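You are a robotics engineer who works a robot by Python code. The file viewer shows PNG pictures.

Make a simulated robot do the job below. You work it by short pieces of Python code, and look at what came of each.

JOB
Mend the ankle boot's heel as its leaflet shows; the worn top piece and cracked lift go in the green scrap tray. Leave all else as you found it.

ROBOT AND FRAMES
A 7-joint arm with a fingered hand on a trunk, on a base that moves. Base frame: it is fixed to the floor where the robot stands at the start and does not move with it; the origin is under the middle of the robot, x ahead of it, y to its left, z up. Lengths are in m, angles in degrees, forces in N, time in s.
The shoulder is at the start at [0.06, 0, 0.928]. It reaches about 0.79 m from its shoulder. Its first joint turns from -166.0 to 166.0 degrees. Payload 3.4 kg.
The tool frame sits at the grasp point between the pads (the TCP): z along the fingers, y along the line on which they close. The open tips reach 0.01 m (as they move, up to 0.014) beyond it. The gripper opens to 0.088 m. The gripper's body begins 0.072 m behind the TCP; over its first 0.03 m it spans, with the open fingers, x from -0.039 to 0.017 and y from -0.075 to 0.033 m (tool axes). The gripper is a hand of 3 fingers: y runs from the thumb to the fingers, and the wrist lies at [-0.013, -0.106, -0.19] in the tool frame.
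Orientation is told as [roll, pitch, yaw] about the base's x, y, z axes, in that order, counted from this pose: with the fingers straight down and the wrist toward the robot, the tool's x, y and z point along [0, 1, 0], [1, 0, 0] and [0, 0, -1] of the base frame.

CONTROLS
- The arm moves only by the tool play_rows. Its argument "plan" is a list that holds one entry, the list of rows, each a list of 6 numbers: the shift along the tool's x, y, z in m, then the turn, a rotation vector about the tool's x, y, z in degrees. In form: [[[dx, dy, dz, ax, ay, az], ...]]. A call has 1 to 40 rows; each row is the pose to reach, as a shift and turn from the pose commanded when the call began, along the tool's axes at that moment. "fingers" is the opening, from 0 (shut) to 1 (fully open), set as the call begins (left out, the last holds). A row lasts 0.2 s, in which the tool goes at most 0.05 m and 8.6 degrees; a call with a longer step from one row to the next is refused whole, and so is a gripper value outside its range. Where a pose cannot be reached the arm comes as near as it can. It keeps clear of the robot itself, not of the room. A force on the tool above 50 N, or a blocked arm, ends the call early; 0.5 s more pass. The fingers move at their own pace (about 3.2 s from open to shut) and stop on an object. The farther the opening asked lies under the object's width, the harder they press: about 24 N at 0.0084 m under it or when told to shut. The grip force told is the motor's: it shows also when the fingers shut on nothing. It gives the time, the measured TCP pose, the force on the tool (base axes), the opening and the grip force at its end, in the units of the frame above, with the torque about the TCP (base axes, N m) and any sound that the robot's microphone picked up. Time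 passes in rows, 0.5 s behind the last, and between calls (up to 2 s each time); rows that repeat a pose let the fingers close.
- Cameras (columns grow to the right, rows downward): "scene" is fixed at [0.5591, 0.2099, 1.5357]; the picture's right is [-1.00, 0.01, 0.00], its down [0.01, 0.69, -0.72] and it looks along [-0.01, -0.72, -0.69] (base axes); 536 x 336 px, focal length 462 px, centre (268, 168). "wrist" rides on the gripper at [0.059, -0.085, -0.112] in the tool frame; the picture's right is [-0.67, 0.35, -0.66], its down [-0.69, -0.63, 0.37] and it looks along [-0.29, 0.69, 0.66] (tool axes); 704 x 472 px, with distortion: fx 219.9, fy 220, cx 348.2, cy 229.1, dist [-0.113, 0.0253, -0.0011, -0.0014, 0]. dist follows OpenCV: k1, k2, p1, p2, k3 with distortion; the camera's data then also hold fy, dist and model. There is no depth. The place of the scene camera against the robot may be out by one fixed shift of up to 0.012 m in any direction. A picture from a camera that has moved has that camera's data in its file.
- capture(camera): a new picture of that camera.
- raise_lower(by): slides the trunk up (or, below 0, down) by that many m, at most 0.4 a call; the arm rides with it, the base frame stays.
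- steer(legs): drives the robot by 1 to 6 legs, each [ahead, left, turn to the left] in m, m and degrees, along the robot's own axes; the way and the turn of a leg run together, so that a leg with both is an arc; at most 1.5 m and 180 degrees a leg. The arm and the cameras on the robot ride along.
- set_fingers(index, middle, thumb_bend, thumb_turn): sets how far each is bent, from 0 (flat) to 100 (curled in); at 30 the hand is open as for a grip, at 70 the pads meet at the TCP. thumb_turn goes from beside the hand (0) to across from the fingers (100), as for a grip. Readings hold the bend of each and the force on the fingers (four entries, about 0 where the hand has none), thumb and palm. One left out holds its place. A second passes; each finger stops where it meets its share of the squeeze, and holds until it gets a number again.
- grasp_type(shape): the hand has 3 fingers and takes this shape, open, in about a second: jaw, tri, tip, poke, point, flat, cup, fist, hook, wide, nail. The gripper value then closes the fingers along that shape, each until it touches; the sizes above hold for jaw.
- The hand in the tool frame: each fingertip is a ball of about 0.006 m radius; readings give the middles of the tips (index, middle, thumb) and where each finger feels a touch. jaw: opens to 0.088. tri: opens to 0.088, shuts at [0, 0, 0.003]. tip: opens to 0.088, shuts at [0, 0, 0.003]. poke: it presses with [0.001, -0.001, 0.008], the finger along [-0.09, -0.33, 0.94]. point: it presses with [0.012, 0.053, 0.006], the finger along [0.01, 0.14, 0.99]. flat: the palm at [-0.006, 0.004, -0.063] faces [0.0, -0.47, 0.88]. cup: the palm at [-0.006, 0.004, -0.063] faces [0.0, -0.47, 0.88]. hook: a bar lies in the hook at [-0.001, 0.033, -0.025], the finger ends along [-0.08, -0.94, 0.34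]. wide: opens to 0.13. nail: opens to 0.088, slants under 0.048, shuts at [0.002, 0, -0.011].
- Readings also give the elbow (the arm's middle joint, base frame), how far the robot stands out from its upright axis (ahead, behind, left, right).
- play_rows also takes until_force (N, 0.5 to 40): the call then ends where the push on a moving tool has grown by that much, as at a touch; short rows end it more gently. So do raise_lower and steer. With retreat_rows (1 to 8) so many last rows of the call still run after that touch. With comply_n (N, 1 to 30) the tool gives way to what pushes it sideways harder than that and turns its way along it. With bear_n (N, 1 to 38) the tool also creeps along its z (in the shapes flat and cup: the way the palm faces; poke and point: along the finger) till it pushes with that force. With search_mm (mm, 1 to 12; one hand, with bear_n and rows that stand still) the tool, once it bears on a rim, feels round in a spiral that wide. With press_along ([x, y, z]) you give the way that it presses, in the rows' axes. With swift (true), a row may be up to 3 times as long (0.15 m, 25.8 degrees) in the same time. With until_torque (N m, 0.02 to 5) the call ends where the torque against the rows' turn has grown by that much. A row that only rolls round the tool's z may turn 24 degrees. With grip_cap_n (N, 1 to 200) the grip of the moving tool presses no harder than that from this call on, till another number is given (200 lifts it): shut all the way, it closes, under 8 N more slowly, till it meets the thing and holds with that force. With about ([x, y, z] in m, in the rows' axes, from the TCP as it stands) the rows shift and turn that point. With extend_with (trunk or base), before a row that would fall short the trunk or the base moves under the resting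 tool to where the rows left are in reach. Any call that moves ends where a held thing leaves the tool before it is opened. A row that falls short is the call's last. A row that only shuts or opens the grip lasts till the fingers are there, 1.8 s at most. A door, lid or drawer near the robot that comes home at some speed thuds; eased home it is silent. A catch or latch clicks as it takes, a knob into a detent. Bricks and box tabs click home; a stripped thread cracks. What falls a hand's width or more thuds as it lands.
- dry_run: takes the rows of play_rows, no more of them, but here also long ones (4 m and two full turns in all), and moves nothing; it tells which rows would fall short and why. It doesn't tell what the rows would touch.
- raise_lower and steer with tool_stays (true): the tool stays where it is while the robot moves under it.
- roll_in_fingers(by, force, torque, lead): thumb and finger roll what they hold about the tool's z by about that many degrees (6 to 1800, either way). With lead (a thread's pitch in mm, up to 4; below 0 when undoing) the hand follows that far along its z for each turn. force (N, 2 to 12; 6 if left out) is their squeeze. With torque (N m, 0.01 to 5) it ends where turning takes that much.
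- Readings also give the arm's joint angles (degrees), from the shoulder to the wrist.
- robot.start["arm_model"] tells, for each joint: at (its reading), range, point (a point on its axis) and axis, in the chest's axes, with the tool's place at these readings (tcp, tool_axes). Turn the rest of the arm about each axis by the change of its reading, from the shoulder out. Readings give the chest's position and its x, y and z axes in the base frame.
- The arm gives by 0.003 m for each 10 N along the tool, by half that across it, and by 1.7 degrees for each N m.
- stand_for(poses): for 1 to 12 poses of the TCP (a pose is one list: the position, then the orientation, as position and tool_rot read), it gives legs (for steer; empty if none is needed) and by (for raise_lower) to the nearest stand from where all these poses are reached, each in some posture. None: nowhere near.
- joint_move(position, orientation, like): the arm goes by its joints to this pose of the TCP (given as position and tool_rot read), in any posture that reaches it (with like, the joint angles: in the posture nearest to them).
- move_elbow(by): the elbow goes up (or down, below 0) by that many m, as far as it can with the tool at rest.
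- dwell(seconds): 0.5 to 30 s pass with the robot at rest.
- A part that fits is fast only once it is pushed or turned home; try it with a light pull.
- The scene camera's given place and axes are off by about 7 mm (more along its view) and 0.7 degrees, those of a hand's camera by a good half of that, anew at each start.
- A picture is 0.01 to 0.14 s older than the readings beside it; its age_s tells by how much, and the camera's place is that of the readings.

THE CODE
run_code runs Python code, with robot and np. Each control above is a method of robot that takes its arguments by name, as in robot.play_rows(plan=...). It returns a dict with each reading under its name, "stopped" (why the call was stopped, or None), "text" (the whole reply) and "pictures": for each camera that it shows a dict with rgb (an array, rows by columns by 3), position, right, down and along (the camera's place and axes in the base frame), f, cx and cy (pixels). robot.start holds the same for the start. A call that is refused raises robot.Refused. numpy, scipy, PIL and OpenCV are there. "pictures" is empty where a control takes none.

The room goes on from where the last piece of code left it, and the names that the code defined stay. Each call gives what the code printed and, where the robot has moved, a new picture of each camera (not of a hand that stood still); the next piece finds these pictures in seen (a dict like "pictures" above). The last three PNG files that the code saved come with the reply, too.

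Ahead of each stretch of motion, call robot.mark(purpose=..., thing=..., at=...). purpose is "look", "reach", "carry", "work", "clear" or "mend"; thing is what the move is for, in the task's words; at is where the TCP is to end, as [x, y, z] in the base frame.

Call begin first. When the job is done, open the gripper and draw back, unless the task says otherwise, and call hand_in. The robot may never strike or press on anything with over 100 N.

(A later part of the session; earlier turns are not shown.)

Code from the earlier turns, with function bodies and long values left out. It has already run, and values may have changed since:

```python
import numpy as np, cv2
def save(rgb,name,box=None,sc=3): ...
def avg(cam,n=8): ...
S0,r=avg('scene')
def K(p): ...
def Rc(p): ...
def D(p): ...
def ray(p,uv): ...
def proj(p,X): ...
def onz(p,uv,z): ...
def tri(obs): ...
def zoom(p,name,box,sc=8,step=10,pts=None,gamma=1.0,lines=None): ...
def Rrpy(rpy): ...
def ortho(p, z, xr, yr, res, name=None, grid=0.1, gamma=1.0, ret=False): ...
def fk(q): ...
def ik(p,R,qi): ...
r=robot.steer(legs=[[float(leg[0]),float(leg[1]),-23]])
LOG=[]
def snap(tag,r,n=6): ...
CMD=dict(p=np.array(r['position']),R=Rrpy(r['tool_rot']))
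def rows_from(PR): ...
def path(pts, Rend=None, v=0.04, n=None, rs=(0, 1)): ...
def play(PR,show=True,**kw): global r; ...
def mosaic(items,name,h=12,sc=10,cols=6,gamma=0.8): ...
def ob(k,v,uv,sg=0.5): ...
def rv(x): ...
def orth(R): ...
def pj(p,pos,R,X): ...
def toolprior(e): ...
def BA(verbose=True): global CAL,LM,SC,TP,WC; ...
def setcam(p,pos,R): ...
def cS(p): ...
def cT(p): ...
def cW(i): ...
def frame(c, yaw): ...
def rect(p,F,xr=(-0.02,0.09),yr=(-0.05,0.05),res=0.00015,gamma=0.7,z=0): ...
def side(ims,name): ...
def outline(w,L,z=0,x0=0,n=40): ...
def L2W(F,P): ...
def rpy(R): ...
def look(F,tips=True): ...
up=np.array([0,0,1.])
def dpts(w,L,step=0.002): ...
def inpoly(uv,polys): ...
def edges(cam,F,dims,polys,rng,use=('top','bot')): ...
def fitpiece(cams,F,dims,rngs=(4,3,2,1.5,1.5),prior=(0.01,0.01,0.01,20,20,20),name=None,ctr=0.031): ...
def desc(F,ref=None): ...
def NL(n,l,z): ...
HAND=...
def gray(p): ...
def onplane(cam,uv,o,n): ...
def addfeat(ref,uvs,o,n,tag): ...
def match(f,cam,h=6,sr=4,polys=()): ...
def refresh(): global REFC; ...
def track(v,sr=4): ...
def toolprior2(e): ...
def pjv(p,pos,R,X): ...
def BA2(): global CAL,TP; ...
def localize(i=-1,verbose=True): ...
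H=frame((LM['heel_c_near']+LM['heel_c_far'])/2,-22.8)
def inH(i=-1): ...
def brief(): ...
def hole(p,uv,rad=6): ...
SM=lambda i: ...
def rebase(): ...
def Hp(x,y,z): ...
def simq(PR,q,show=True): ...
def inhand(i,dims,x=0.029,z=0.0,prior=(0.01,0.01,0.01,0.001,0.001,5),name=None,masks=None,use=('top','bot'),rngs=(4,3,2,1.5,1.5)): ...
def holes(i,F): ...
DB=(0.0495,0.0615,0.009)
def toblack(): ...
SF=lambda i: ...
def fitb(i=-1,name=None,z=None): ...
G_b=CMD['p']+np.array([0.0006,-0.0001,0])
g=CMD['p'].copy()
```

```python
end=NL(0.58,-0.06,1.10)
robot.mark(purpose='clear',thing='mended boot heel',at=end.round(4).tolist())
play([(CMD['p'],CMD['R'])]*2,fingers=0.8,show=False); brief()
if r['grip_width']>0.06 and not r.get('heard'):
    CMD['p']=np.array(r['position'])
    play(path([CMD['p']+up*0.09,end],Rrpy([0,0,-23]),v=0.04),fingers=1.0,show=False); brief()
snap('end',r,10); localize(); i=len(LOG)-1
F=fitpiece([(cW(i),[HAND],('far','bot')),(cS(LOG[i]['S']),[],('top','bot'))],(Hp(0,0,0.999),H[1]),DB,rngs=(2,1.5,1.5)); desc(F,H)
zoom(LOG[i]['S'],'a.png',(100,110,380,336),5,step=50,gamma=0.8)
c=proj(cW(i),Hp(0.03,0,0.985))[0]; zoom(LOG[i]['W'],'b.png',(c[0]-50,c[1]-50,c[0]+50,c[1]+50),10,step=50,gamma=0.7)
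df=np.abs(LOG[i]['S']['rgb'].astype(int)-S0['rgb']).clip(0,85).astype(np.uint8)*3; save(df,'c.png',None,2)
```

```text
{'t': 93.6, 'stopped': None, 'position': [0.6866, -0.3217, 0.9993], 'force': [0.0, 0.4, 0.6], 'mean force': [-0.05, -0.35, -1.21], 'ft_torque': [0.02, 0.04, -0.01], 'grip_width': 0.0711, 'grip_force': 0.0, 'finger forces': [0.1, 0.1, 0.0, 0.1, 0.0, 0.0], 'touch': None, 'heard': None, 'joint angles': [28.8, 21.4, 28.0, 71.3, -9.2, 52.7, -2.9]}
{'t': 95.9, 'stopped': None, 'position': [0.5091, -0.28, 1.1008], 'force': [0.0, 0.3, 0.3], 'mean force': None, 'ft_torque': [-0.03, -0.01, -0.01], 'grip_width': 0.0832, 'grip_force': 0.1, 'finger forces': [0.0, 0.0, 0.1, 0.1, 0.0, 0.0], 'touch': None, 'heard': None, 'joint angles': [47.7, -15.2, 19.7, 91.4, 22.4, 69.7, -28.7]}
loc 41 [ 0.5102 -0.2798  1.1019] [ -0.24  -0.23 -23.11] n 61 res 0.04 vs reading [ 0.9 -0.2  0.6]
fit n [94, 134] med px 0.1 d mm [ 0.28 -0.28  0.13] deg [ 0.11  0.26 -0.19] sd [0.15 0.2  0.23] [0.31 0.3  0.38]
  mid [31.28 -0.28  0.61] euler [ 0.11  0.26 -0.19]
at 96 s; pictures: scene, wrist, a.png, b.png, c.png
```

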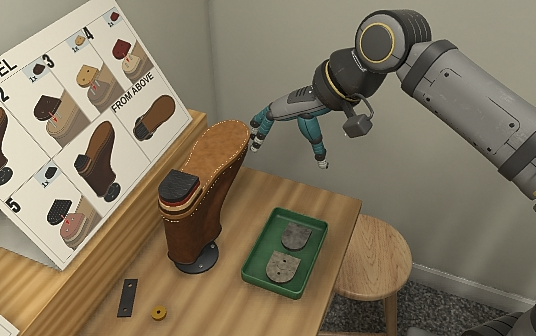

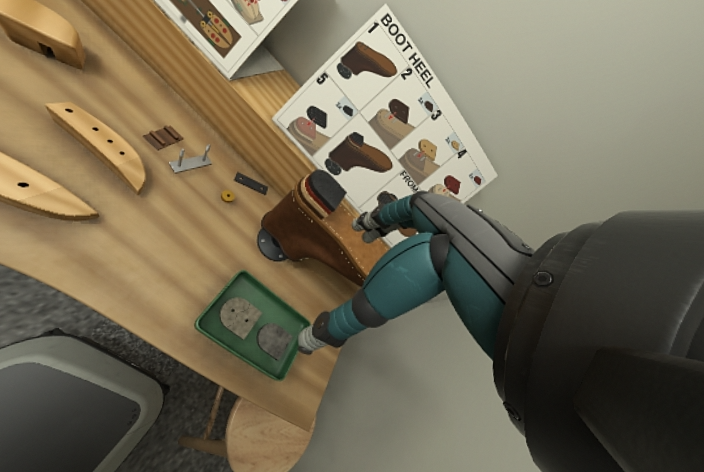

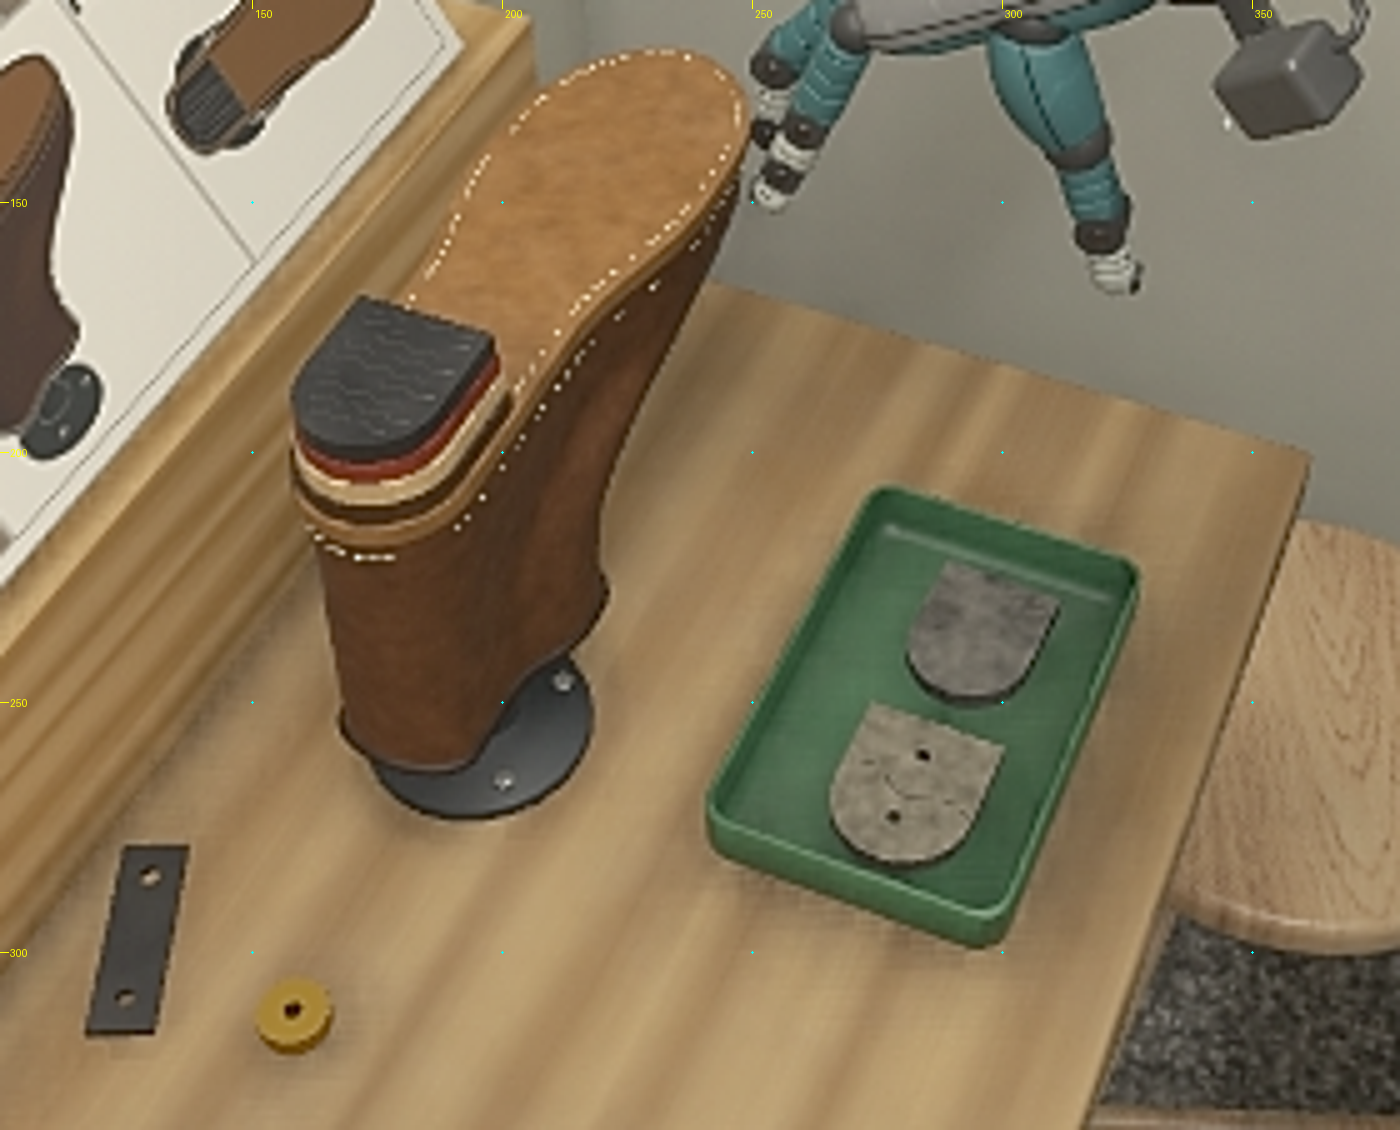

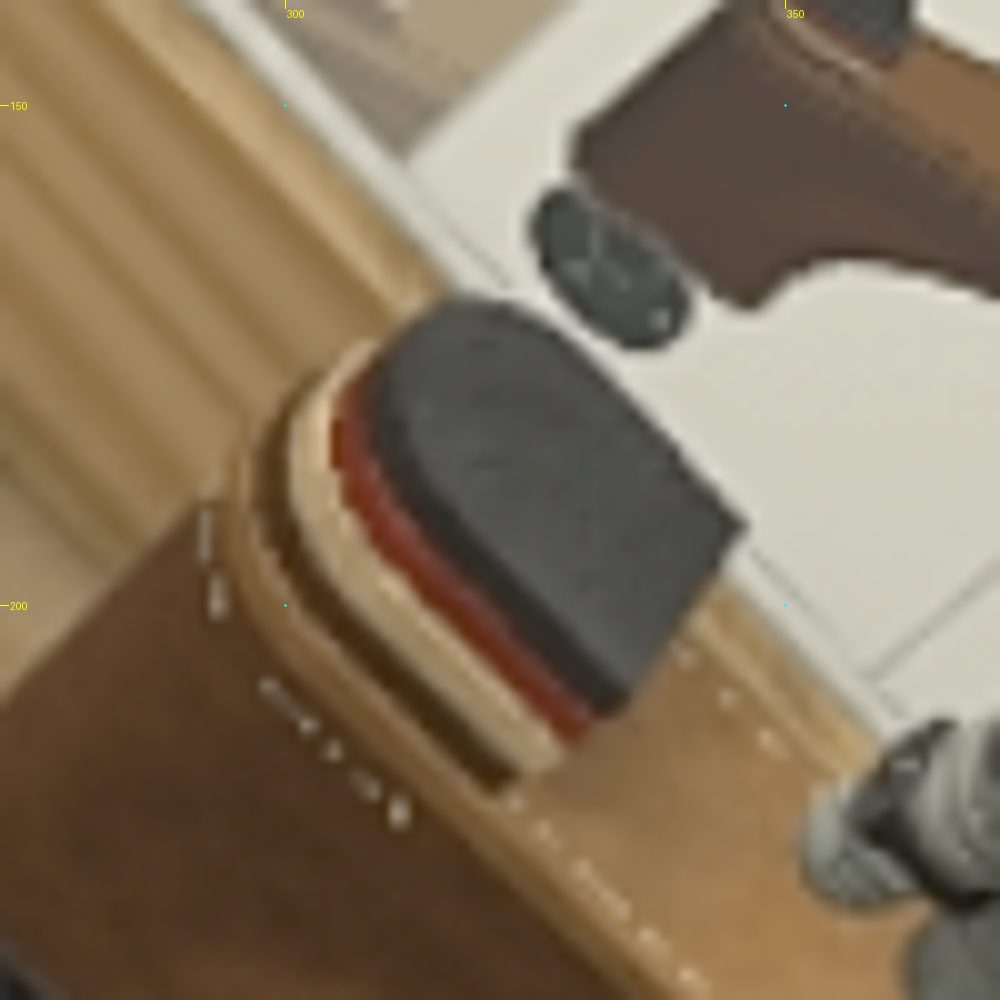

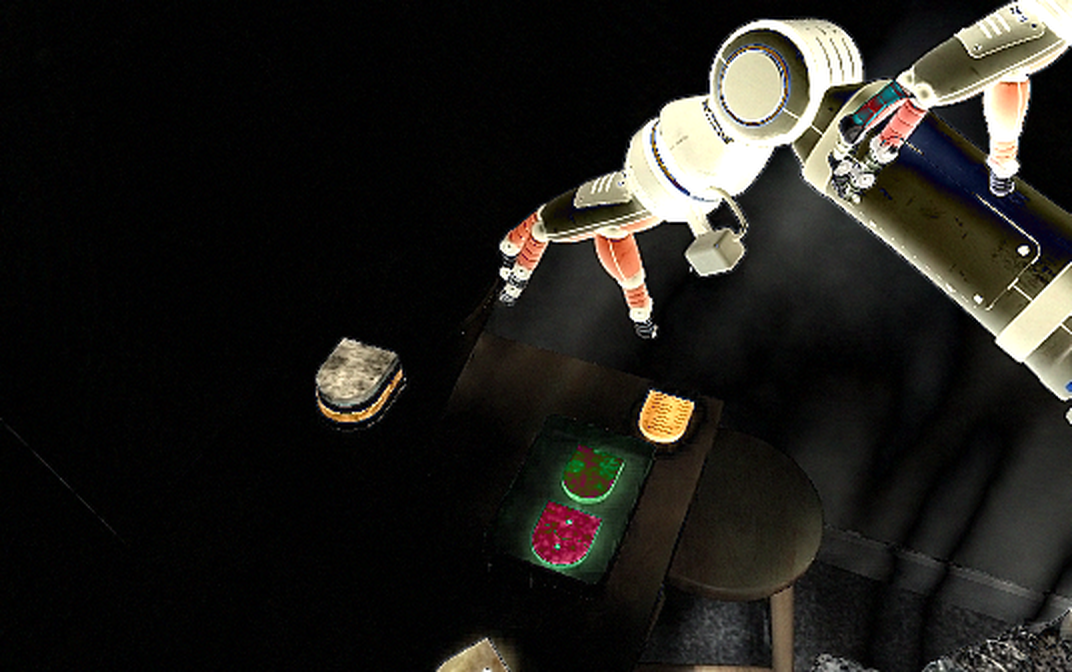

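Request:
hand_in()

```text
Handed in.
```

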